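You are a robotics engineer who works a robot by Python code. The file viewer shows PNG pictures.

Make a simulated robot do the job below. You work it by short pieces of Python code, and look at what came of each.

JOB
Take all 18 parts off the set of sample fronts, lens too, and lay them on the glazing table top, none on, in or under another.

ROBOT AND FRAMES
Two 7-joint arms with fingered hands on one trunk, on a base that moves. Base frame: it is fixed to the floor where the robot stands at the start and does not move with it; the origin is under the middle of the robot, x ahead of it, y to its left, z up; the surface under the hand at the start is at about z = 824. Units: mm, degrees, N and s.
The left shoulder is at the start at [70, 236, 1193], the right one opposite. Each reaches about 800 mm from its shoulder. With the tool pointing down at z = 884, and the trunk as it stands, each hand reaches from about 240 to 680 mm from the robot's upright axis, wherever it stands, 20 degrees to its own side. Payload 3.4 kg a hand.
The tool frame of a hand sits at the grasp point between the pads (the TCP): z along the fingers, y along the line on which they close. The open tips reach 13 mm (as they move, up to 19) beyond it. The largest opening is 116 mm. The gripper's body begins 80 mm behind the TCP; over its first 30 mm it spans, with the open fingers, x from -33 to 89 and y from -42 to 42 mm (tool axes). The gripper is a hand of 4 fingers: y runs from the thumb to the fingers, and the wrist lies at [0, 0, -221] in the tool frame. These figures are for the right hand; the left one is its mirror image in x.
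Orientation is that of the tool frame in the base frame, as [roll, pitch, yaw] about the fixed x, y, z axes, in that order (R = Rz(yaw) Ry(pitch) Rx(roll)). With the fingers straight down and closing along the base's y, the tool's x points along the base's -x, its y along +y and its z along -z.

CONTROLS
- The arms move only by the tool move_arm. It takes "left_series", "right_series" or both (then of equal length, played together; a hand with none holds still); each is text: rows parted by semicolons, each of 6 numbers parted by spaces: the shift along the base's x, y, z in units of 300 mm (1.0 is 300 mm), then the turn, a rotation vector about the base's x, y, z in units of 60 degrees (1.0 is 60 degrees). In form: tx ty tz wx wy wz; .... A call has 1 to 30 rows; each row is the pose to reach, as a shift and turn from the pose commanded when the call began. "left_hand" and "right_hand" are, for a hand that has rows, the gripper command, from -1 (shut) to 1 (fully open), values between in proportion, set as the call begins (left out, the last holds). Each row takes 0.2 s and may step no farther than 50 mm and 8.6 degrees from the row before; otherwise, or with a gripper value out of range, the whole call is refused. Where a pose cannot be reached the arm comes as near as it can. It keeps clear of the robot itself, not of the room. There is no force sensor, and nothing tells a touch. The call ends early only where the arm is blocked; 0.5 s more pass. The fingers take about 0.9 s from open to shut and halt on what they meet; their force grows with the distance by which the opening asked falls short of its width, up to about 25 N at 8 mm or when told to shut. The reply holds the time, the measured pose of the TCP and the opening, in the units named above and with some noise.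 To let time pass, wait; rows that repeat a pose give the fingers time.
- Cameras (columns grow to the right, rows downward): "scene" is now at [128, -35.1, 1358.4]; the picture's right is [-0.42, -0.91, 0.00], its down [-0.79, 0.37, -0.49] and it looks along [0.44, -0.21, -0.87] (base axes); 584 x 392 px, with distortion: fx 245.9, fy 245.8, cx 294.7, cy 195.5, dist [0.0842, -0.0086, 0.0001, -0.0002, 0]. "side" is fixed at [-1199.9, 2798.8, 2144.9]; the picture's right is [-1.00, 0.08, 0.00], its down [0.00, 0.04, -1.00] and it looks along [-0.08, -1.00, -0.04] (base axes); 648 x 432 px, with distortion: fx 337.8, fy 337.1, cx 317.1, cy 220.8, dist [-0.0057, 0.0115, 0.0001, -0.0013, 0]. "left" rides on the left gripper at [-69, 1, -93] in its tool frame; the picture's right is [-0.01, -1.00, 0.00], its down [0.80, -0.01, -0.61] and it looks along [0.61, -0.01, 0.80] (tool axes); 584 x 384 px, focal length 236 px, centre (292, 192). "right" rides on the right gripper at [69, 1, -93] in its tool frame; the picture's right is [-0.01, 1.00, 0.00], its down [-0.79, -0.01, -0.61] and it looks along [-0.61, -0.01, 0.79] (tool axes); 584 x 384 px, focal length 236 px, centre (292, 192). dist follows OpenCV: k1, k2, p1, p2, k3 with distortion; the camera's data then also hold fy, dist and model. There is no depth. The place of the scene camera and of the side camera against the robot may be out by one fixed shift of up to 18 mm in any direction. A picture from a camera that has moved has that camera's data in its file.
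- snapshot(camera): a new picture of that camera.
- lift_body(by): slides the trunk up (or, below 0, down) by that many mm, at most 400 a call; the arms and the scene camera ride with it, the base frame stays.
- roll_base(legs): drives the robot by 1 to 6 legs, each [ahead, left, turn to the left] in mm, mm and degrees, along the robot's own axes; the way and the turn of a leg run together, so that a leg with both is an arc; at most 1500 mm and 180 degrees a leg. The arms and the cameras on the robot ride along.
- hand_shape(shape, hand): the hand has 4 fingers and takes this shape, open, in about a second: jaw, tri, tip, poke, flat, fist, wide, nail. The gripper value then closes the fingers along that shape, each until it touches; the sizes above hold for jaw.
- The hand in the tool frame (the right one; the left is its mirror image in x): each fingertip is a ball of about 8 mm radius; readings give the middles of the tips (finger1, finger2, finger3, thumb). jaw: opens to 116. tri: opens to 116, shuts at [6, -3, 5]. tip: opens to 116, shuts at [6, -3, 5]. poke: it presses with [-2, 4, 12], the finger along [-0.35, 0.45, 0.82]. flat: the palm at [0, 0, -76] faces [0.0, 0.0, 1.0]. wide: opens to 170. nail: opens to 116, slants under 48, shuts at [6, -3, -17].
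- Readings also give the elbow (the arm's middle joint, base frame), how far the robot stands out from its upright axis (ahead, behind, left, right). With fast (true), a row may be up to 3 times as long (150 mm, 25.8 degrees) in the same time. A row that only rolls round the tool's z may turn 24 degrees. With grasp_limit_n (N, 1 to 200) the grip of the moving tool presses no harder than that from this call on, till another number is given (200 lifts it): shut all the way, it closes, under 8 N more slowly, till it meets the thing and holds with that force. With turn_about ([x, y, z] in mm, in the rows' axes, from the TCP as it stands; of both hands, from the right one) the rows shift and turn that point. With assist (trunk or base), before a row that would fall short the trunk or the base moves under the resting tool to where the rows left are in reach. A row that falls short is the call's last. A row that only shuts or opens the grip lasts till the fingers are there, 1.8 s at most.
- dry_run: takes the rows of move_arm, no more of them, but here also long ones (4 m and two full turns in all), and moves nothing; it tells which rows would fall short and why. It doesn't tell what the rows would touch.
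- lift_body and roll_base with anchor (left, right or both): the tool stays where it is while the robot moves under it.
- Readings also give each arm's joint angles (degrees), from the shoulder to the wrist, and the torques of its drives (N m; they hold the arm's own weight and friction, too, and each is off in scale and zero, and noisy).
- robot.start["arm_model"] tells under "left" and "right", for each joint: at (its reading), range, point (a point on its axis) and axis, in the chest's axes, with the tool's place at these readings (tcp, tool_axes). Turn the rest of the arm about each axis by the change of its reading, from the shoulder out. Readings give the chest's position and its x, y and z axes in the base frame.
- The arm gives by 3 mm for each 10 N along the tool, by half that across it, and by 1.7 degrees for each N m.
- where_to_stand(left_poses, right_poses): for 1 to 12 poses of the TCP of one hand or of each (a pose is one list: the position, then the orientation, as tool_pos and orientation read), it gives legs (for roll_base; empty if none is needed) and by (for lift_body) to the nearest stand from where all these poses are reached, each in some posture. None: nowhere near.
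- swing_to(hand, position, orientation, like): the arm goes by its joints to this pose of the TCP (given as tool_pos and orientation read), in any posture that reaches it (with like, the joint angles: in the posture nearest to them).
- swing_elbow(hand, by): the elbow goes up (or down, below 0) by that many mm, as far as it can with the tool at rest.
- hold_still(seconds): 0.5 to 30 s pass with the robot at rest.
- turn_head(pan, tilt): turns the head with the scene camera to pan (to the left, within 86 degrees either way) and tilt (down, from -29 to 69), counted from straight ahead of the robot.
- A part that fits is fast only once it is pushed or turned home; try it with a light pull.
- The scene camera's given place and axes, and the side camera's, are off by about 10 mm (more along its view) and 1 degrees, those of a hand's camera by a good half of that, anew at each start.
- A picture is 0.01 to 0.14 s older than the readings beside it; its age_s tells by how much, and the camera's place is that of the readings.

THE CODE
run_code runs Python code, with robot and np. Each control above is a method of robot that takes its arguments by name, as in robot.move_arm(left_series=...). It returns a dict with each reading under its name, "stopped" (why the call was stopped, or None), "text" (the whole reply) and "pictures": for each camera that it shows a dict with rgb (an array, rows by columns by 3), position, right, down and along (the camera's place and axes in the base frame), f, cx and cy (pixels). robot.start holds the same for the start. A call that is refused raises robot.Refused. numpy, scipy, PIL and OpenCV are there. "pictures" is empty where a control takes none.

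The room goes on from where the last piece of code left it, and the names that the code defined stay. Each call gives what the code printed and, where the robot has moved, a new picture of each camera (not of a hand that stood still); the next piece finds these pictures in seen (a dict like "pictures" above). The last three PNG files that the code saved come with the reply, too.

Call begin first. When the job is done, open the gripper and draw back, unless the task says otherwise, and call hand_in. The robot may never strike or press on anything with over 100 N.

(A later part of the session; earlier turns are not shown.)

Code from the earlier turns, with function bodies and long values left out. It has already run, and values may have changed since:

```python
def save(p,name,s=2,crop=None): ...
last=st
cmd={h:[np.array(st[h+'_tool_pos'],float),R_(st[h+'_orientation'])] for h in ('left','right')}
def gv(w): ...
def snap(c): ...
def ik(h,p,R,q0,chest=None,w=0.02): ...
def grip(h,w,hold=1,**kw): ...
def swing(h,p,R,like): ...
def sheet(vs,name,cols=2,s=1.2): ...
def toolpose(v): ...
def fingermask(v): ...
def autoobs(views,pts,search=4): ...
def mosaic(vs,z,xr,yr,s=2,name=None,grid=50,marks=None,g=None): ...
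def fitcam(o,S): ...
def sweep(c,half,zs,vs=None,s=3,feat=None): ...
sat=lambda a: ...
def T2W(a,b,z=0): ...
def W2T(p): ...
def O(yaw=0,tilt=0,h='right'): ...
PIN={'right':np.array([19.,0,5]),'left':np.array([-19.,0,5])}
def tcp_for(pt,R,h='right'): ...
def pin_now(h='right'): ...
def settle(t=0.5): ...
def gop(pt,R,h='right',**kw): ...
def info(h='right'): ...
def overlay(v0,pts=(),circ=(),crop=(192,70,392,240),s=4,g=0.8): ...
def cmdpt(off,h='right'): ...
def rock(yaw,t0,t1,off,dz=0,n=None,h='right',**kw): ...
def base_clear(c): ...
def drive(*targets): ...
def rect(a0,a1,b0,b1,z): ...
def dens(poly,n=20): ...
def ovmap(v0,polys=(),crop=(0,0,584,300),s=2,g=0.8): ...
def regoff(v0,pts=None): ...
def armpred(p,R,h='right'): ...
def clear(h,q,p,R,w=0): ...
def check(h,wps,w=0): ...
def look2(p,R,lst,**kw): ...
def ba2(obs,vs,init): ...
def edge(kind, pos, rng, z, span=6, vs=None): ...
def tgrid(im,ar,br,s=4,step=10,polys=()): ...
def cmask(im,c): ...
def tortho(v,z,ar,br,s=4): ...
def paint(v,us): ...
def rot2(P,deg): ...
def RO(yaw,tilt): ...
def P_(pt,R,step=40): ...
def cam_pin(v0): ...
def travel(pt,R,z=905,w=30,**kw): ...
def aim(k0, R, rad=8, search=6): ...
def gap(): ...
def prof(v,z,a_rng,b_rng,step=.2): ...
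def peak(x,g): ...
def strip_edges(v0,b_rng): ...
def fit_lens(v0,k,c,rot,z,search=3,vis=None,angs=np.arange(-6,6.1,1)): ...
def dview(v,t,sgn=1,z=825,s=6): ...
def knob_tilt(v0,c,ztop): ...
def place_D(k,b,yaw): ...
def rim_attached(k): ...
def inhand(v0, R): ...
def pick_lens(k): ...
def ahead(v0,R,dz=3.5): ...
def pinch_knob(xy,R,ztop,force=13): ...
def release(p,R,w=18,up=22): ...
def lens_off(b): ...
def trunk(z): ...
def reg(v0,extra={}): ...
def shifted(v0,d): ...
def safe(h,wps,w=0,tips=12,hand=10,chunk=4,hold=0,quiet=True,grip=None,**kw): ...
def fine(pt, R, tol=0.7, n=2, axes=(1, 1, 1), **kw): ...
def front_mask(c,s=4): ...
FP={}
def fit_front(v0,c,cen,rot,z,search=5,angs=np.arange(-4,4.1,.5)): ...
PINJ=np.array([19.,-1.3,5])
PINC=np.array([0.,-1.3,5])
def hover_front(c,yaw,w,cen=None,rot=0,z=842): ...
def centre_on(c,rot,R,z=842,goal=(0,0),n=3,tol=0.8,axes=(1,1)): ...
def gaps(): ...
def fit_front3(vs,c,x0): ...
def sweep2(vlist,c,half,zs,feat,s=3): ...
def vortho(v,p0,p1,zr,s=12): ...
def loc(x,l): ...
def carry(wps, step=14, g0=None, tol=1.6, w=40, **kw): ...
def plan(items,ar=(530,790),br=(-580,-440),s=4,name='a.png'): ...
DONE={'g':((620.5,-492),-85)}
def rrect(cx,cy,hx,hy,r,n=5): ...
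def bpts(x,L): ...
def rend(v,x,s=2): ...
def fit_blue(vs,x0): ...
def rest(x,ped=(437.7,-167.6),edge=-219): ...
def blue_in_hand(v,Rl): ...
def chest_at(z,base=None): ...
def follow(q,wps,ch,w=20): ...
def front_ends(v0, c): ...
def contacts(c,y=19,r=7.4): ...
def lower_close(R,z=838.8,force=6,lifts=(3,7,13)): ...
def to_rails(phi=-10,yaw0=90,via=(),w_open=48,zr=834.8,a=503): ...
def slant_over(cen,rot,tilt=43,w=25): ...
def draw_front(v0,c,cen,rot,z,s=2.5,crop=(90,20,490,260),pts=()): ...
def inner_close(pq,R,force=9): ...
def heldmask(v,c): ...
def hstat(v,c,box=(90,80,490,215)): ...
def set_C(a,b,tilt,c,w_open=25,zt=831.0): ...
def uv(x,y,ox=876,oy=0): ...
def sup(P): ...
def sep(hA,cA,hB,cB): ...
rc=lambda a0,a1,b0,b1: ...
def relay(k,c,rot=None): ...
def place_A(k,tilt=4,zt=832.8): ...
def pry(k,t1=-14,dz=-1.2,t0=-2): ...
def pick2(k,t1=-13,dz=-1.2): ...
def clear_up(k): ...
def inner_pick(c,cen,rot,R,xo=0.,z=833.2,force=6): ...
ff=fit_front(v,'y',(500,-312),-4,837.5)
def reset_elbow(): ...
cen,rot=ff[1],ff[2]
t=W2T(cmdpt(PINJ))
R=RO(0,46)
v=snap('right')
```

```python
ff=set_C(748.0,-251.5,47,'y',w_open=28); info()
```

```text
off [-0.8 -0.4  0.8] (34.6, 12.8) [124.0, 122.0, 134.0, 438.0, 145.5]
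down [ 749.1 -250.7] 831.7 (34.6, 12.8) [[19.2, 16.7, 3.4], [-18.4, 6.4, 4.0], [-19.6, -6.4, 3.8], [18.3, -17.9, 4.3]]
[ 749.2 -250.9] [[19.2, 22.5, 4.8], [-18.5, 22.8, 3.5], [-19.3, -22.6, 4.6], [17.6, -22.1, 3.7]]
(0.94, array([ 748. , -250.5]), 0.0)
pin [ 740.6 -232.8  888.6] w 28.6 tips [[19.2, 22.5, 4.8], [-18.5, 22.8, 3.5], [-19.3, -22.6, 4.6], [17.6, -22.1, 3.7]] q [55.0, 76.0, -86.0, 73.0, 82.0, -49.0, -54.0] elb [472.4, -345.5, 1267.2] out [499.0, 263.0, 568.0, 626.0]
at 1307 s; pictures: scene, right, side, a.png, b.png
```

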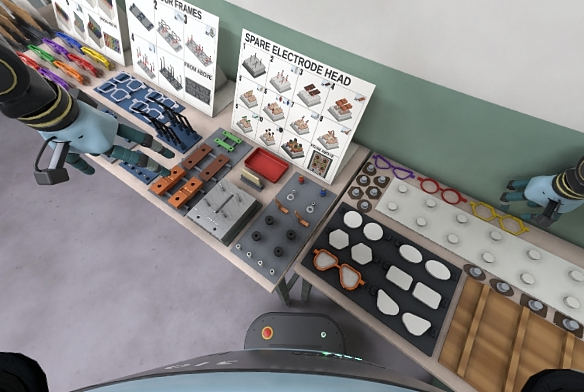

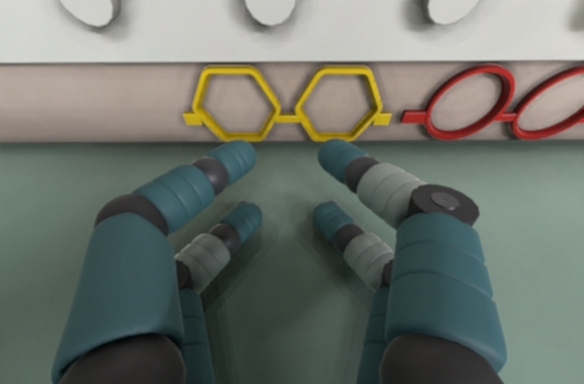

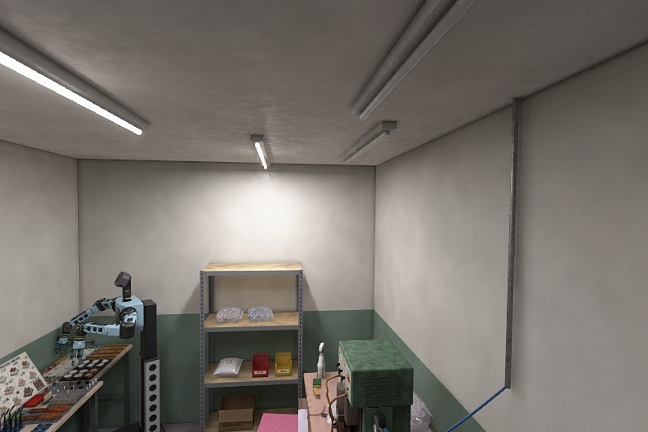

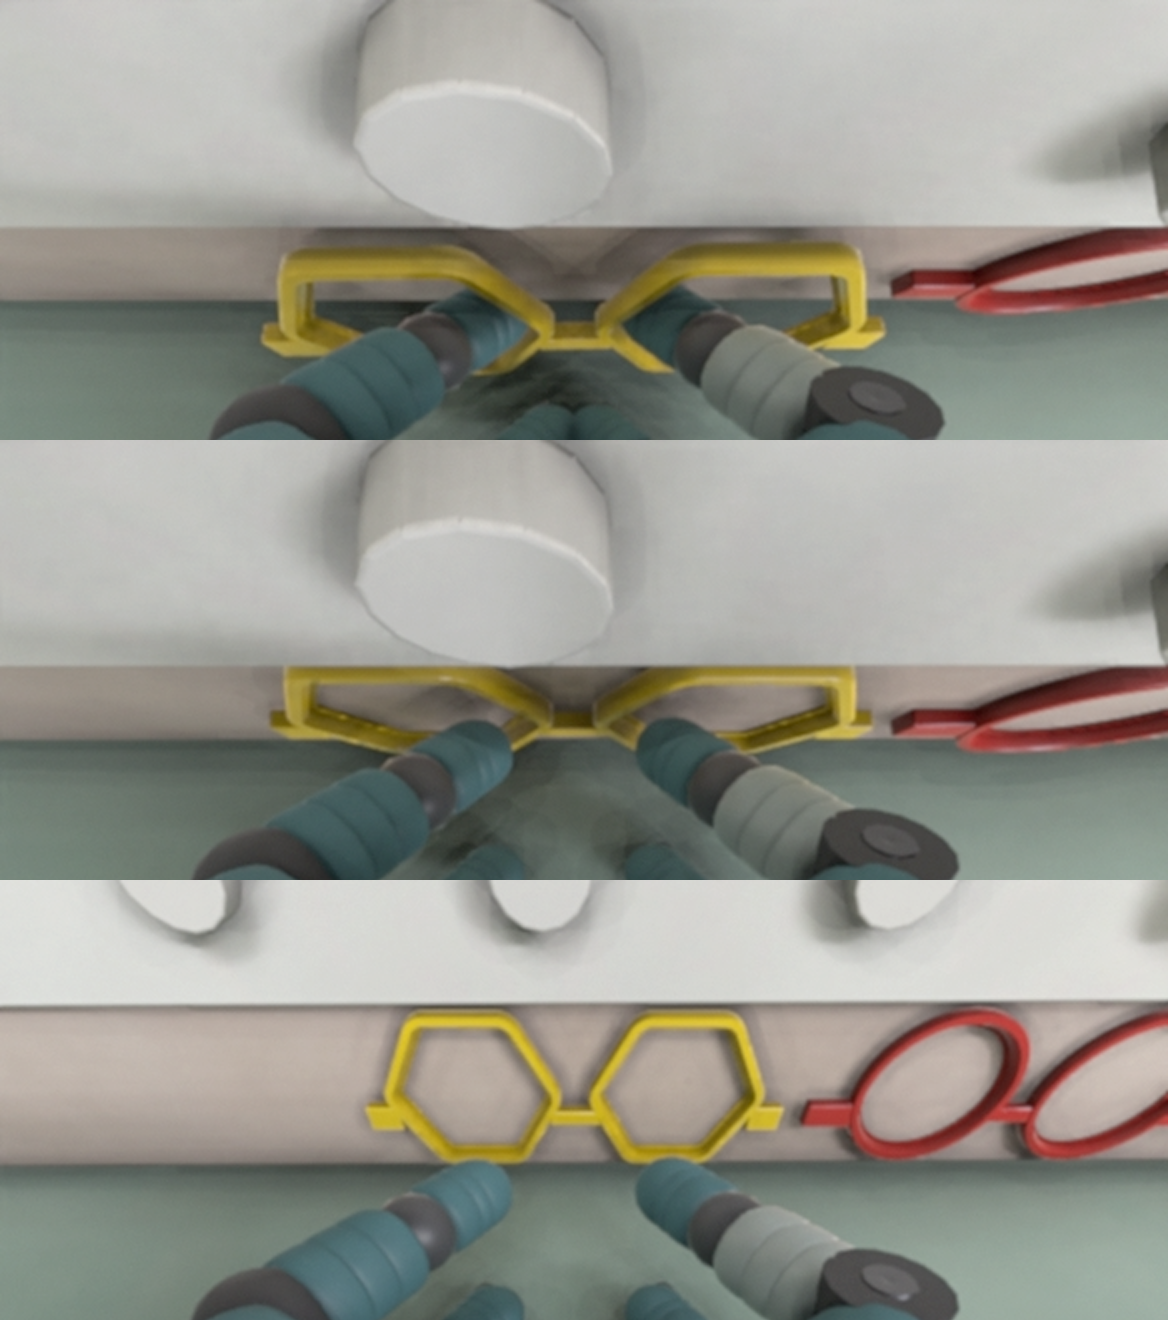

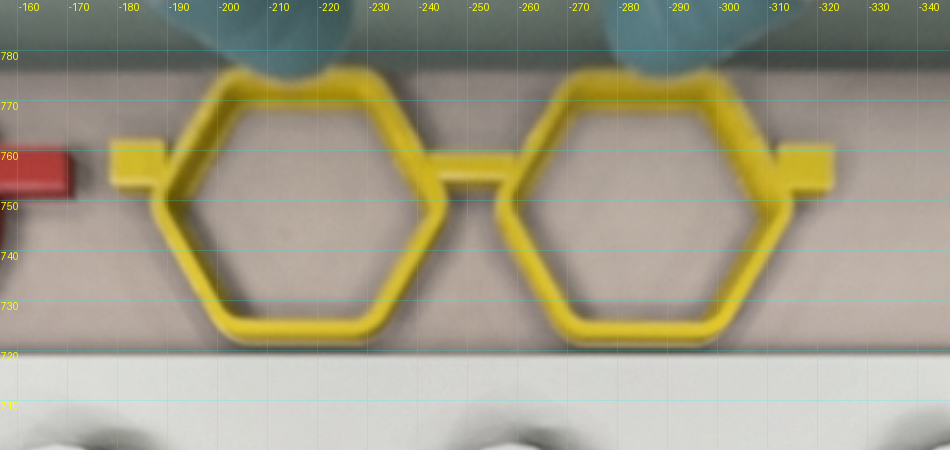

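```python
DONE['y']=((748,-250.5),0)
gop(T2W(700,-240,895),RO(0,10),step=15,quiet=True)
PIN['right']=PINC
travel(T2W(480,-40,900),RO(0,0),w=30)
ff,R,v=hover_front('o',-90,44); info()
p=T2W(*(ff[1]+[3.1,0]),858); gop(p,R,step=8,hold=1,quiet=True,grip=gv(52))
ff=centre_on('o',0,R,z=841,goal=(3.1,0)); settle(); v=snap('right'); print(cam_pin(v),cmdpt(PINC))
cp=cam_pin(v); tips=[cp+R.apply([sx*19,sy*33.8,0]) for sx in (1,-1) for sy in (1,-1)]
save(overlay(v,s=2,crop=(60,0,520,290),circ=[(np.r_[t[:2],841],8) for t in tips]),'a.png',1.3)
```

```text
front (0.89, array([361.66773785,  40.15902691]), 0.0) map [361.7  38.2]
pin [360.9  46.6 879.4] w 72.3 tips [[19.8, 44.6, 5.0], [-18.9, 44.1, 4.3], [-19.0, -45.0, 5.8], [18.1, -45.0, 4.3]] q [40.0, 43.0, -85.0, 123.0, 44.0, -85.0, 114.0] elb [472.1, -234.9, 1151.8] out [439.0, 263.0, 570.0, 465.0]
  centre 0.86 0.0 [-1.5 -1.5]
  centre 0.84 0.0 [0. 1.]
  centre 0.86 -0.5 [-0.5 -1. ]
[361.89584571  47.37502404 858.33612332] [361.71546668  47.48364572 858.        ]
at 1320 s; pictures: scene, right, side, a.png
```

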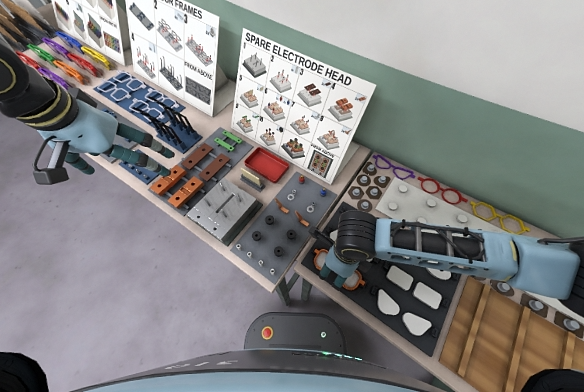

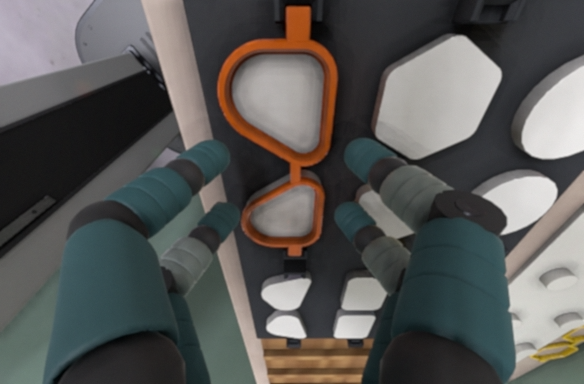

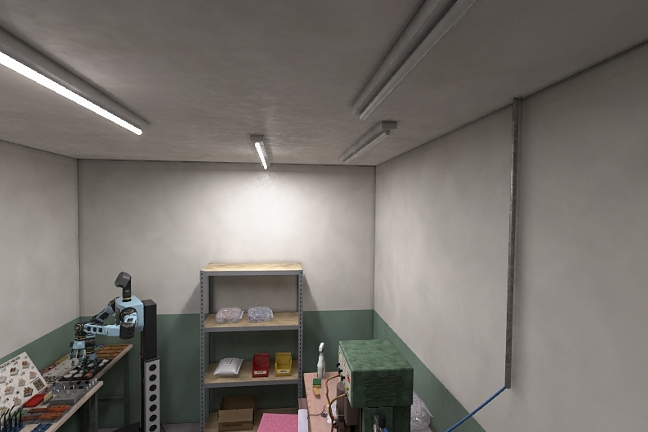

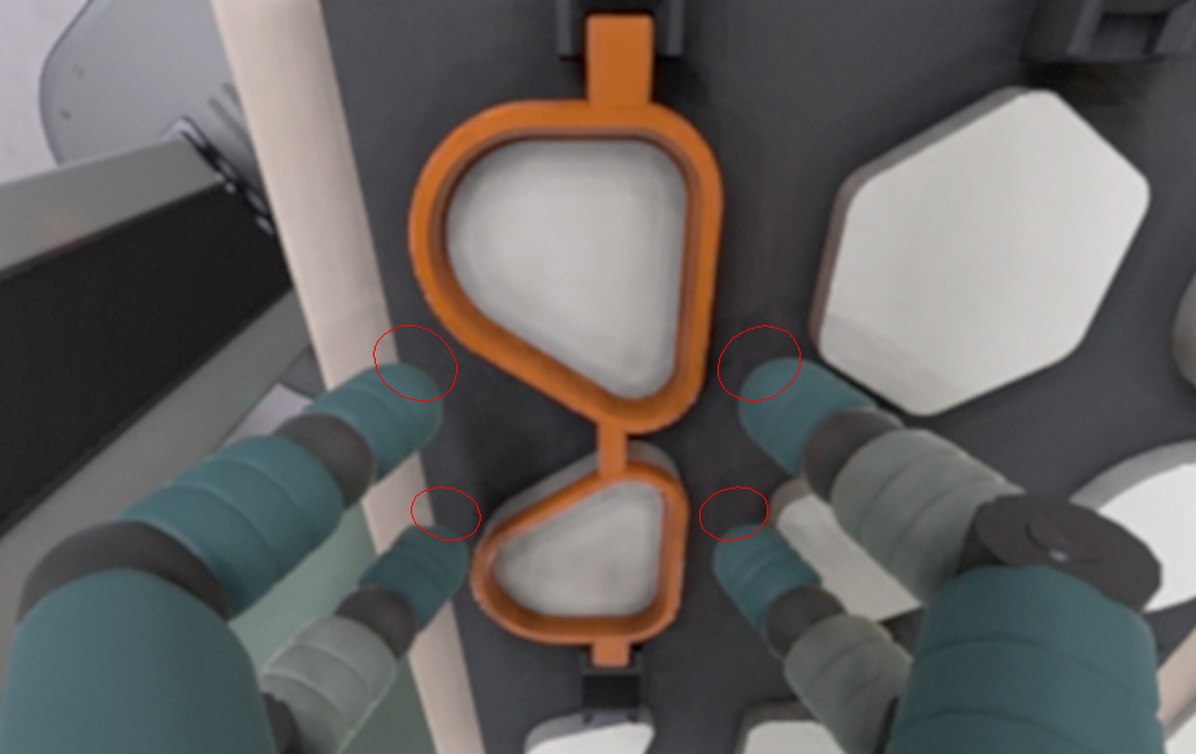

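```python
gop(cmdpt(PINC)+T2W(0.8,0),R,hold=1,quiet=True)
p=lower_close(R,lifts=(3,6,10)); v0=snap('right'); settle(4); v1=snap('right'); print(gaps(),last['right_fingertips'])
for v in (v0,v1):
    m=heldmask(v,'o')[:290,200:380]; ys,xs=np.nonzero(m); print(len(xs),ys.mean().round(1),xs.mean().round(1))
```

```text
down [363.6  47.2 839.4] [363.4  48.3 839.1] [362.5  47.5 838.6]
closed [54.9 54.6] [[18.9, 27.8, 4.6], [-18.3, 27.1, 3.8], [-18.9, -27.5, 4.0], [18.0, -27.1, 3.5]]
3 (54.9, 54.6)
6 (54.9, 54.6)
10 (54.9, 54.6)
(54.9, 54.6) [[18.9, 27.8, 4.6], [-18.3, 27.1, 3.8], [-18.9, -27.5, 4.0], [18.0, -27.1, 3.5]]
8593 124.2 83.2
8565 124.1 83.1
at 1333 s; pictures: scene, right, side, a.png
```

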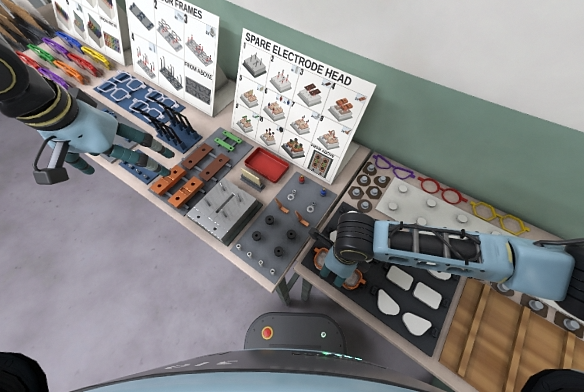

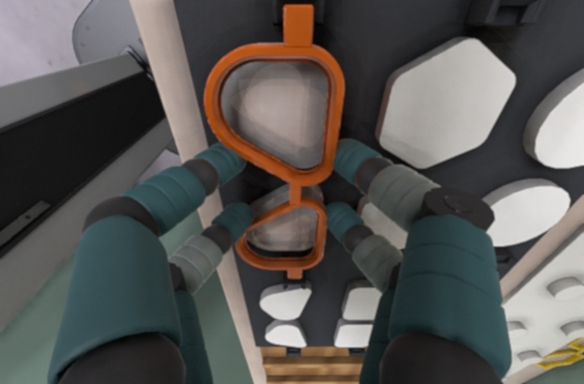

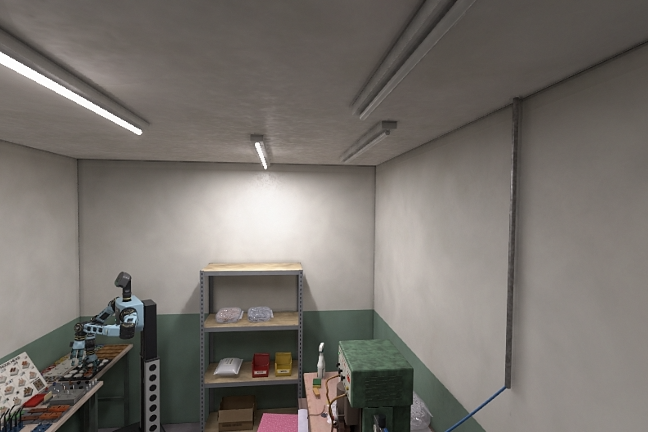

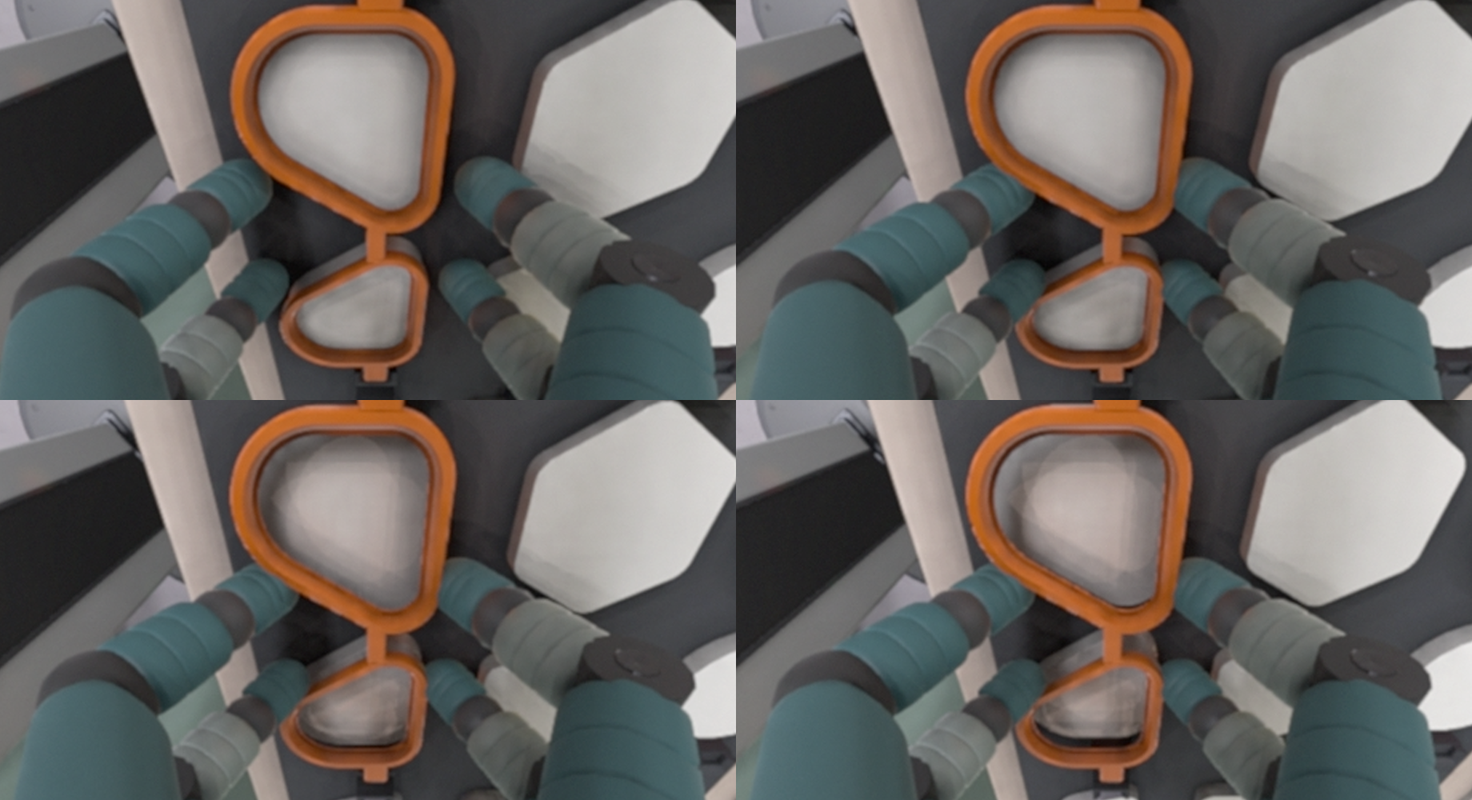

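```python
v=to_rails(phi=-4,via=[(430,-10,862,RO(-88,0)),(450,-50,862,RO(-30,0)),(465,-100,862,RO(30,0)),(485,-170,862,RO(84,0))],w_open=51,a=505)
ff=fit_front(v,'o',(508,-312),176,837); print(ff); info(); save(draw_front(v,'o',ff[1],ff[2],837,crop=(90,0,490,260)),'b.png',1)
```

```text
(np.float64(363.5676198091529), np.float64(38.63197464817459), 862) [54.9 54.6] [39, 42, -86, 119, 43, -82, 113]
(430, -10, 862) [54.1 54.6] [41, 56, -84, 119, 48, -74, 100]
(450, -50, 862) [54.1 54.6] [46, 64, -91, 121, 51, -68, 39]
(465, -100, 862) [54.1 54.6] [51, 74, -98, 123, 52, -60, -26]
(485, -170, 862) [54.1 54.6] [51, 87, -100, 123, 56, -52, -91]
(505, -312, 858) [54.1 54.6] [48, 104, -104, 114, 72, -36, -124]
down [ 503.5 -312.6] 835.2 (54.1, 54.6)
(0.92, array([ 507., -312.]), 175.5)
pin [ 512.  -299.9  879.2] w 51.4 tips [[19.0, 33.6, 4.4], [-20.2, 32.9, 3.9], [-19.3, -34.1, 5.1], [18.2, -33.4, 4.8]] q [47.0, 108.0, -101.0, 118.0, 73.0, -38.0, -125.0] elb [377.4, -428.9, 1351.2] out [439.0, 263.0, 568.0, 563.0]
at 1357 s; pictures: scene, right, side, a.png, b.png
```

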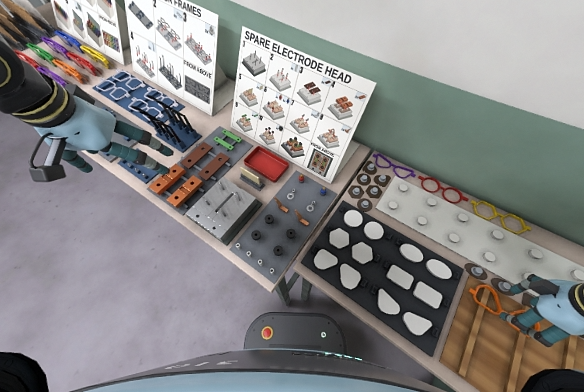

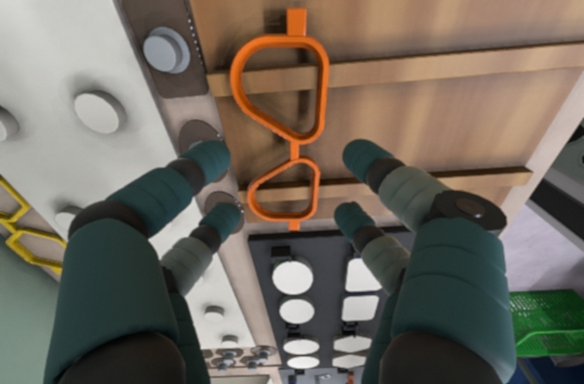

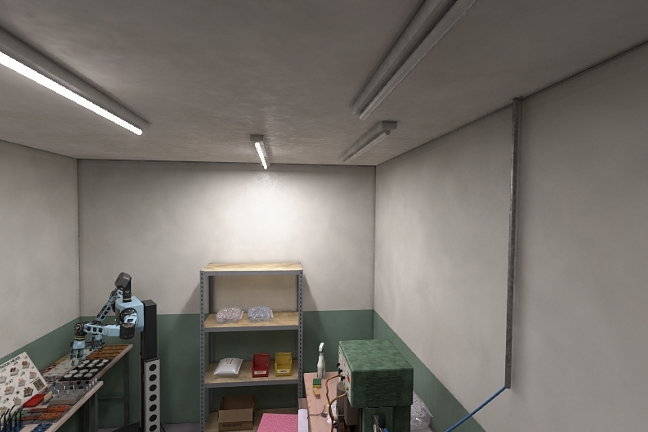

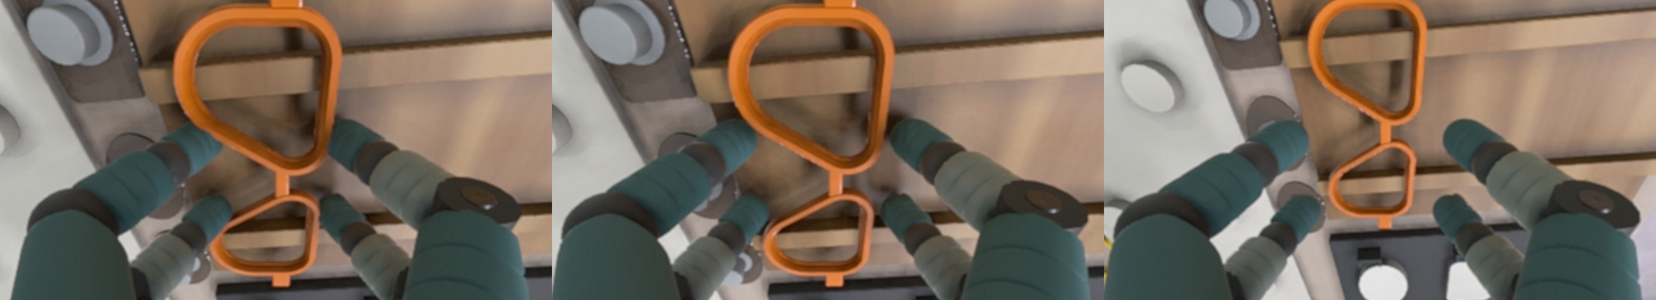

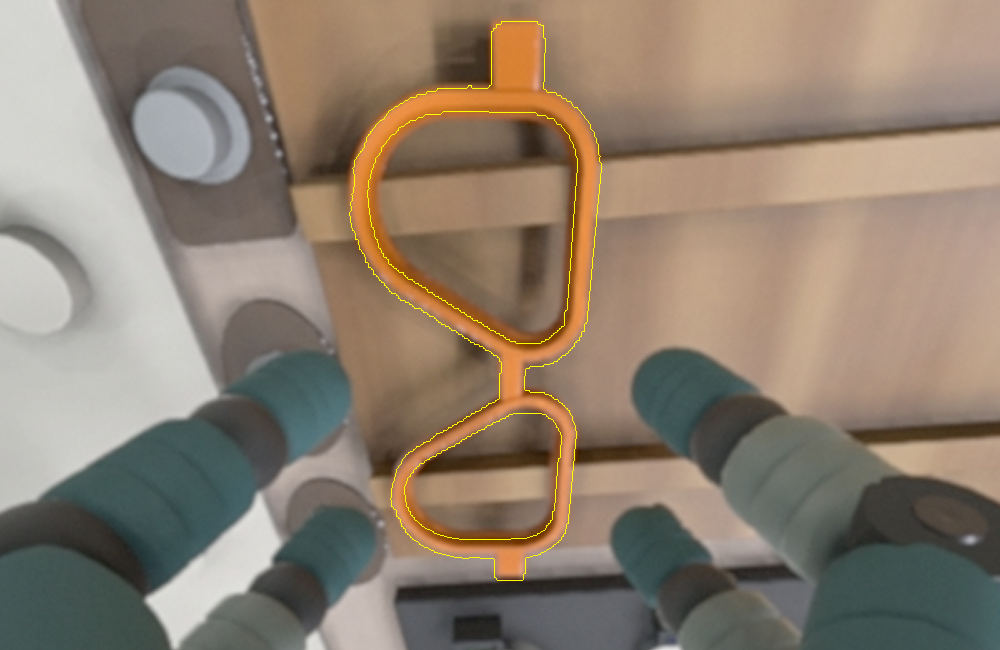

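```python
cen,rot=ff[1],ff[2]
reset_elbow(); PIN['right']=PINJ
safe('right',[P_(T2W(515,-318,950),RO(40,0)),P_(T2W(515,-312,950),RO(rot-180,6))],w=50,grip=gv(25)); trunk(1262)
R=RO(rot-180,6); safe('right',[P_(T2W(505,-312,868),R,15)],w=25,hold=1); settle(); v=snap('right'); f2=fit_front(v,'o',cen,rot,837); print(f2); info()
W=[P_(T2W(496,-312,834),R),P_(T2W(496,-312,856),R),P_(T2W(640,-370,854),RO(0,9)),P_(T2W(722,-404,850),RO(0,13)),P_(T2W(735,-404,831),RO(0,14))]
print(follow(np.array(last['right_joint angles']),W,None))
save(draw_front(v,'o',f2[1],f2[2],837,crop=(90,0,490,240)),'b.png',1)
P=FP['o']; 
for x in (7,8,9,10,11,12,13):
    ys=np.arange(12,26,.1); d=[np.linalg.norm(P-[x,y],axis=1).min() for y in ys]; j=[y for y,e in zip(ys,d) if e>=7.3]; print(x,round(j[0],1) if j else None,round(max(d),1))
```

```text
to [  20.  118.  -75.  125.   86.  -33. -129.] 0.0034610842384539572 88.20574076918189
right [509.4, -300.5, 940.0] [179.8, -0.1, -93.0] [19.0, 118.8, -74.6, 125.3, 85.8, -32.4, -128.5] [380.5, -399.9, 1418.9]
chest [67.2, -25.5, 1265.1] pin [ 522.1 -299.6  896. ]
(0.83, array([ 505.5, -312.5]), 176.0)
pin [ 513.  -299.3  868.8] w 25.0 tips [[18.8, 20.1, 5.4], [-18.8, 19.8, 3.1], [-19.0, -21.0, 4.8], [18.0, -19.7, 4.0]] q [21.0, 116.0, -77.0, 124.0, 72.0, -30.0, -27.0] elb [387.8, -406.3, 1355.3] out [439.0, 263.0, 568.0, 559.0]
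({'elb': 84, 'wri': 23, 'elbz': 283, 'lim': 20, 'q6': 28}, 0.1, [[20, 109, -80, 120, 62, -28, -19], [21, 113, -79, 124, 66, -29, -23], [27, 100, -72, 89, 98, -38, -67], [32, 86, -68, 63, 104, -44, -85], [32, 81, -67, 55, 104, -43, -88]])
7 18.7 13.4
8 18.0 13.0
9 17.5 12.0
10 16.8 11.0
11 16.4 10.0
12 16.4 9.0
13 16.9 8.0
at 1367 s; pictures: scene, right, left, side, b.png
```

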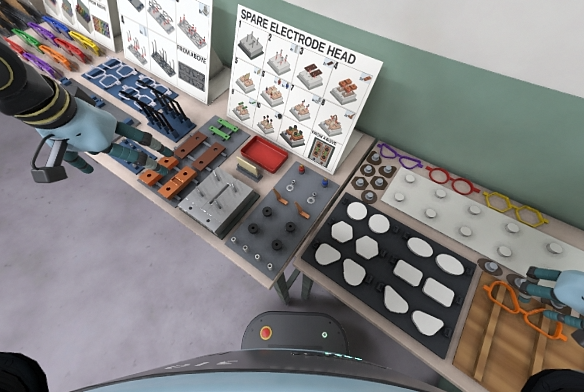

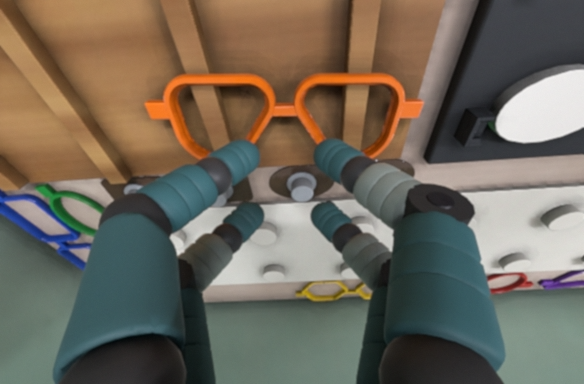

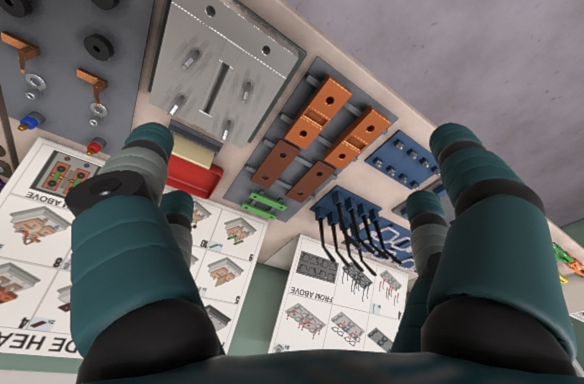

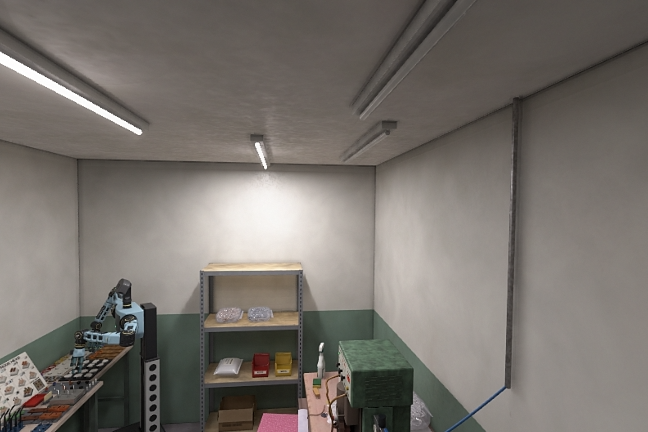

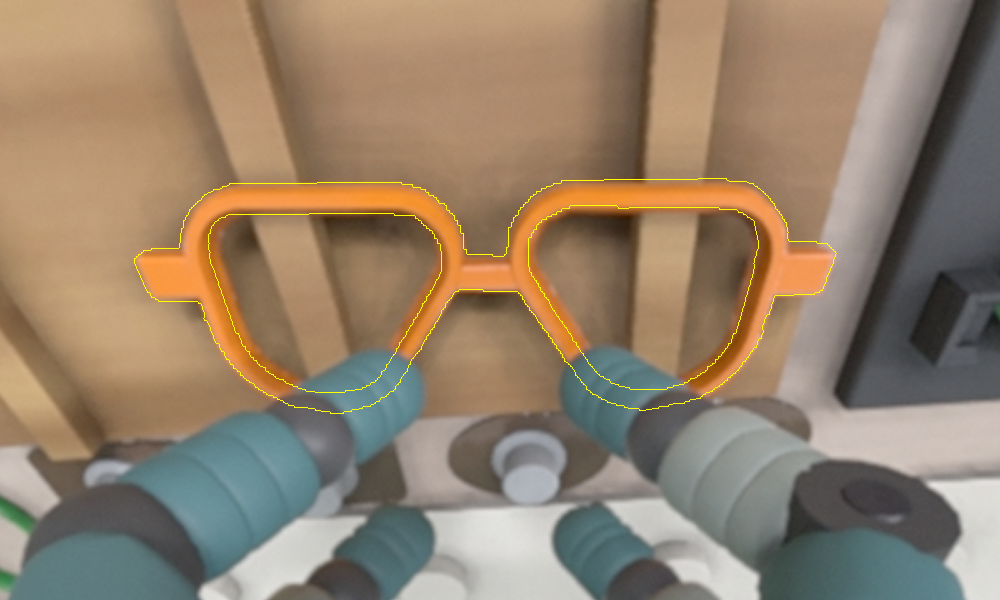

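```python
R=RO(-4.2,7); pq=inner_pick('o',(505.9,-312.4),175.8,R,xo=10.3,z=833.6)
```

```text
down [ 495.2 -312.4] 835.6 833.7 831.7 [[18.8, 20.1, 5.4], [-18.8, 20.6, 5.2], [-18.8, -20.3, 4.1], [18.0, -19.7, 4.0]]
closed (35.9, 12.7)
[85.0, 127.0, 91.0, 444.0, 151.3]
(35.9, 12.7) [82.0, 118.0, 96.0, 446.0, 152.3]
(35.9, 12.7) [81.0, 117.0, 92.3, 446.0, 153.0]
at 1380 s; pictures: scene, right, side, a.png
```

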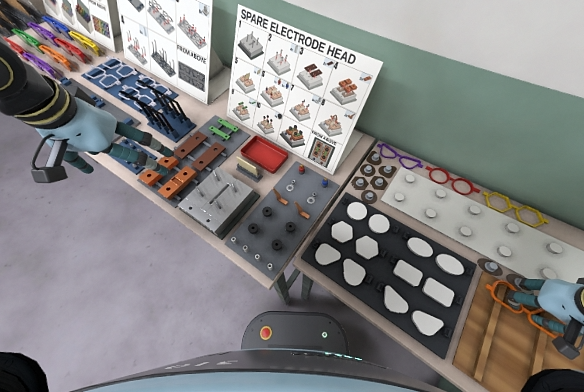

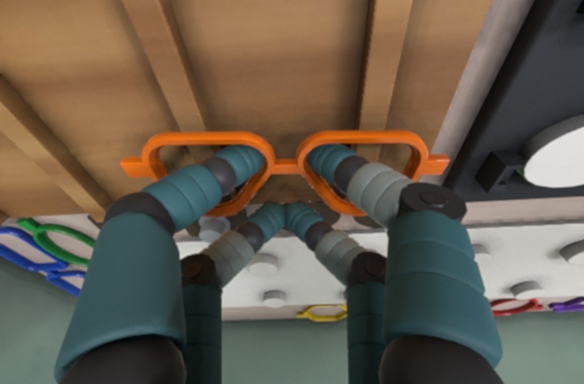

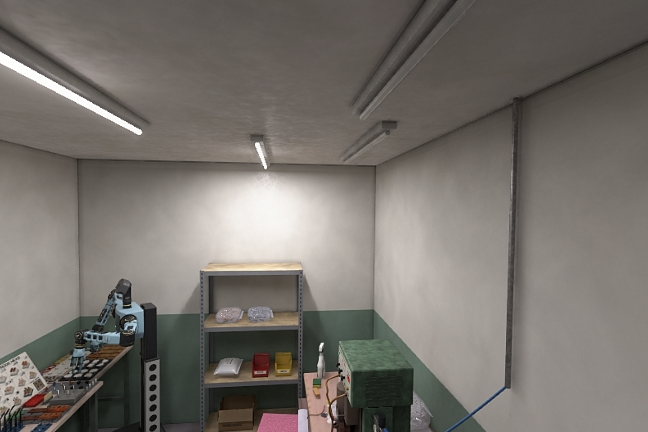

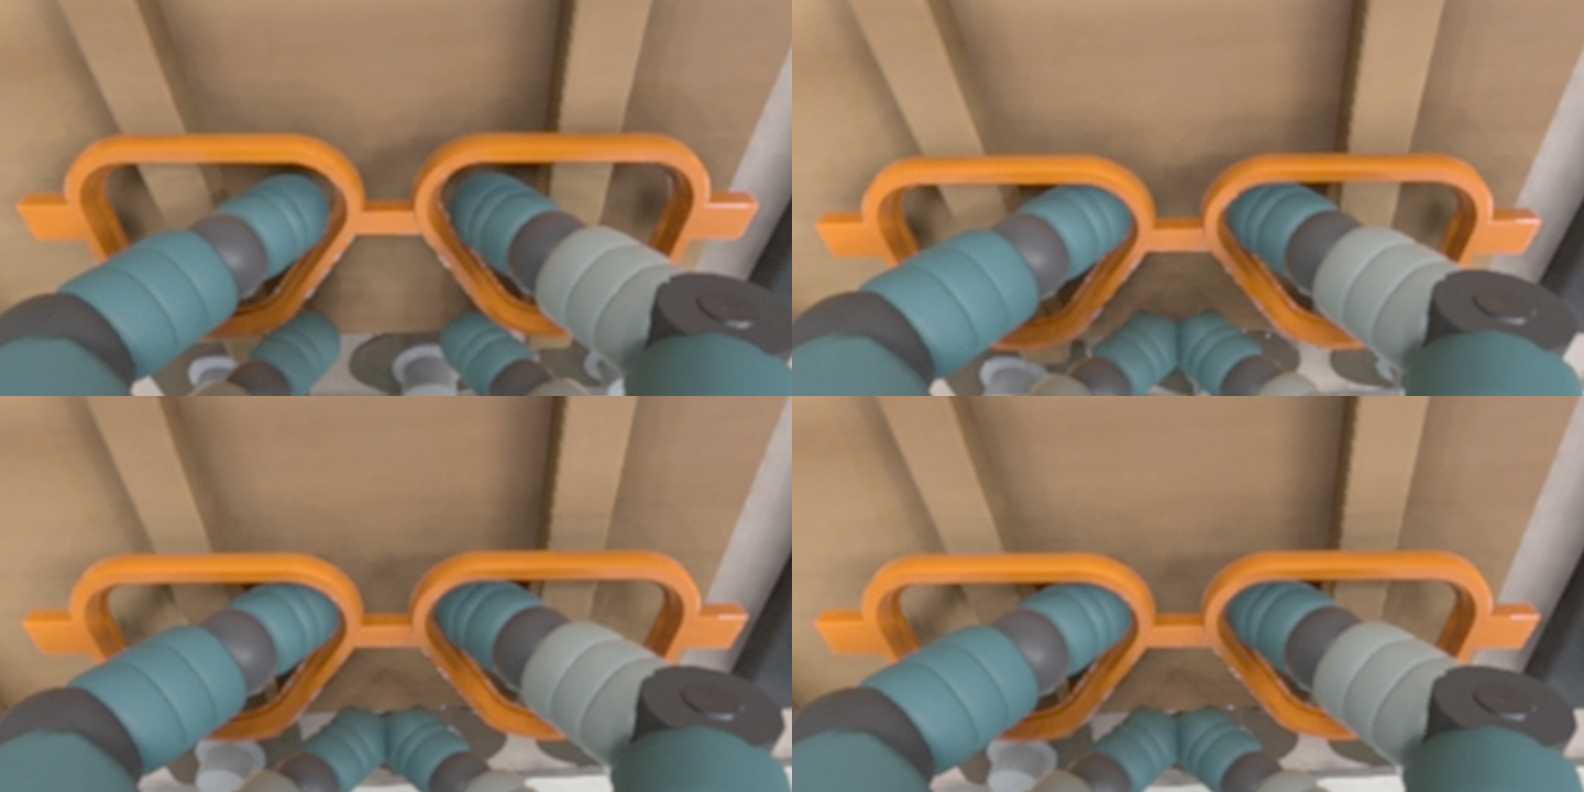

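```python
t=W2T(cmdpt(PINJ)); carry([(t[0],t[1],855,R)],step=5,w=10,tol=2.5); v=snap('right'); i1=overlay(v,s=2,crop=(90,60,490,260))
carry([(640,-370,854,RO(0,9)),(715,-404,850,RO(0,12))],step=15,w=10,tips=5,hand=5,tol=2.5)
R=RO(0,13); gop(T2W(724,-404,845),R,step=5,hold=2,quiet=True); settle(); v=snap('right'); cp=cam_pin(v); t=W2T(cp); info(); print(t,cp[2])
x3,sc_,X=fit_front3([v],'o',[t[0]+12.5,t[1],cp[2]+4,180,6,0]); print(x3.round(1),sc_, 'offset',(x3[:2]-t).round(1))
sheet([i1,overlay(v,s=2,crop=(90,60,490,260),pts=X[::25])],'b.png',1,1.2); save(ovmap(v,crop=(0,0,584,300)),'a.png',1)
```

```text
(np.float64(494.4834809107354), np.float64(-312.7755332219023), 855) [35.9 12.7] [20, 114, -80, 125, 62, -28, -18]
(640, -370, 854) [35.9 12.7] [22, 101, -69, 90, 100, -36, -68]
(715, -404, 850) [34.1 12.7] [26, 88, -64, 65, 104, -44, -84]
pin [ 734.8 -384.5  845.6] w 13.4 tips [[19.1, 16.1, 4.6], [-18.5, 5.4, 4.4], [-19.1, -7.3, 4.2], [17.7, -18.0, 3.9]] q [27.0, 86.0, -63.0, 62.0, 103.0, -44.0, -85.0] elb [441.2, -385.4, 1233.0] out [439.0, 263.0, 567.0, 739.0]
[ 724.73569428 -402.53027664] 846.5147671706599
[ 736.6 -402.6  848.3  181.2   -1.9   -2.7] 0.67220485 offset [11.9 -0. ]
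at 1387 s; pictures: scene, right, side, b.png, a.png
```

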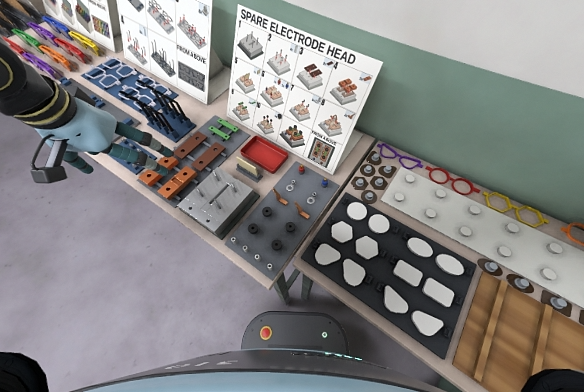

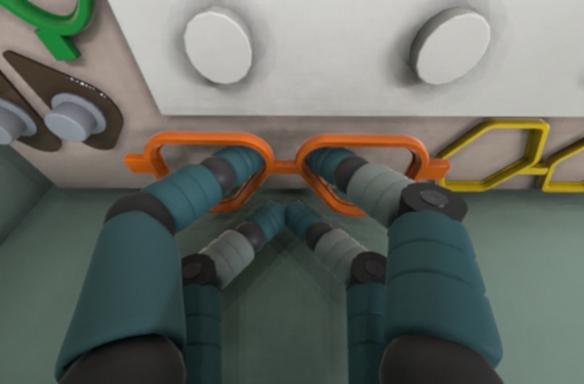

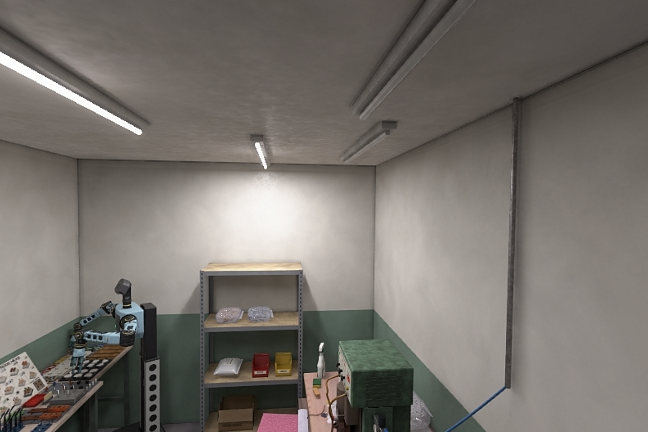

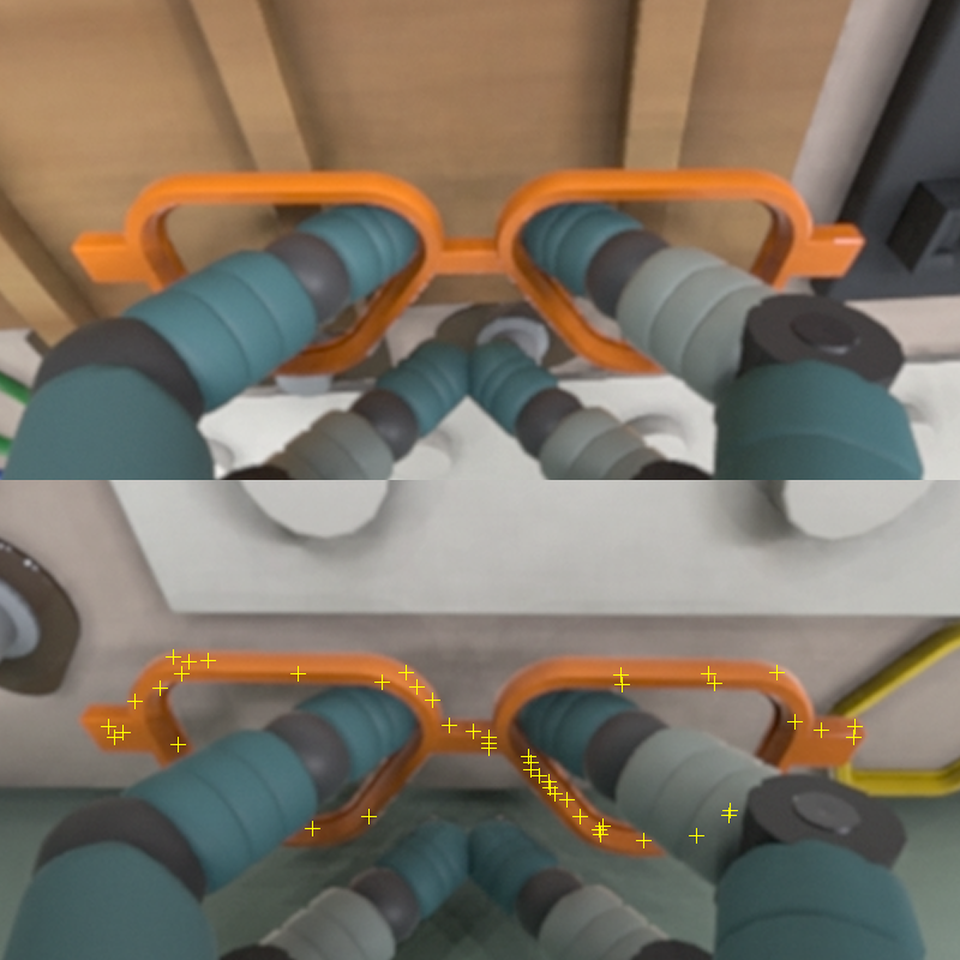

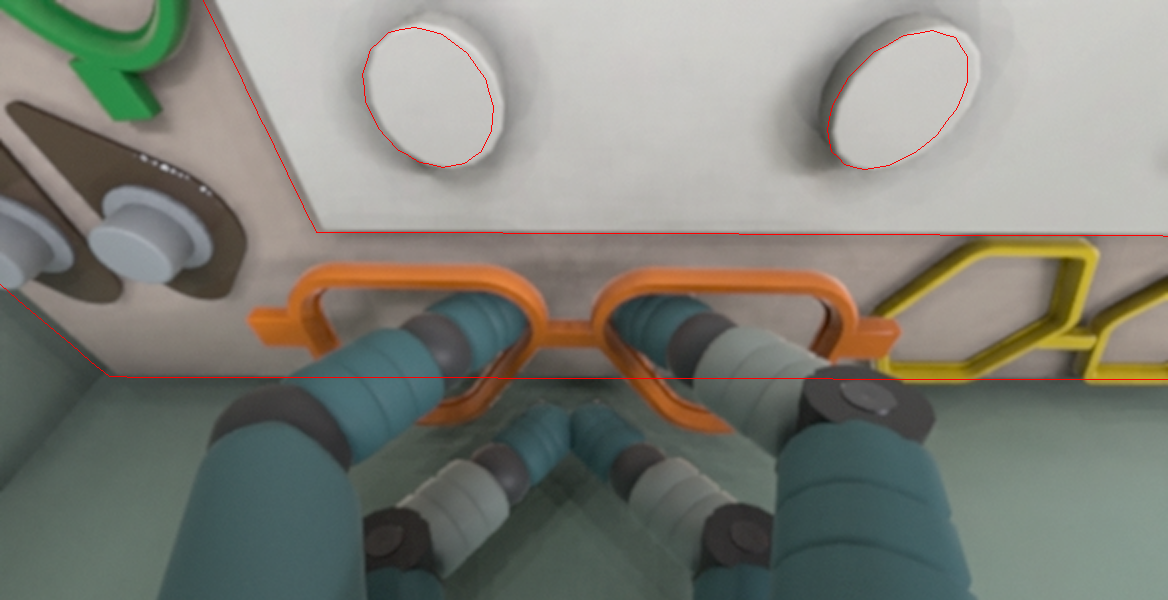

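```python
ff=set_C(734.6,-404.5,13,'o',w_open=27,zt=830.8); v=snap('right'); ff=fit_front(v,'o',(746.5,-404.5),180,824.3); print(ff); info()
```

```text
off [-1.2 -1.1 -1.2] (34.1, 12.7) [133.0, 135.0, 126.0, 447.0, 158.6]
down [ 735. -406.] 829.9 (34.1, 12.7) [[19.1, 16.1, 4.6], [-18.5, 5.4, 4.4], [-19.1, -7.3, 4.2], [17.7, -18.0, 3.9]]
[ 734.8 -405.9] [[18.8, 22.5, 4.2], [-19.0, 21.2, 5.2], [-19.4, -19.9, 5.3], [17.5, -21.8, 4.2]]
(0.37, array([ 730.1, -406. ]), 1.0)
(0.73, array([ 746.5, -406.5]), 180.0)
pin [ 730.7 -387.   888.4] w 28.0 tips [[18.8, 22.5, 4.2], [-19.0, 21.2, 5.2], [-19.4, -19.9, 5.3], [17.5, -21.8, 4.2]] q [28.0, 92.0, -61.0, 68.0, 104.0, -48.0, -83.0] elb [429.7, -395.0, 1257.1] out [439.0, 263.0, 567.0, 746.0]
at 1396 s; pictures: scene, right, side, a.png, b.png
```

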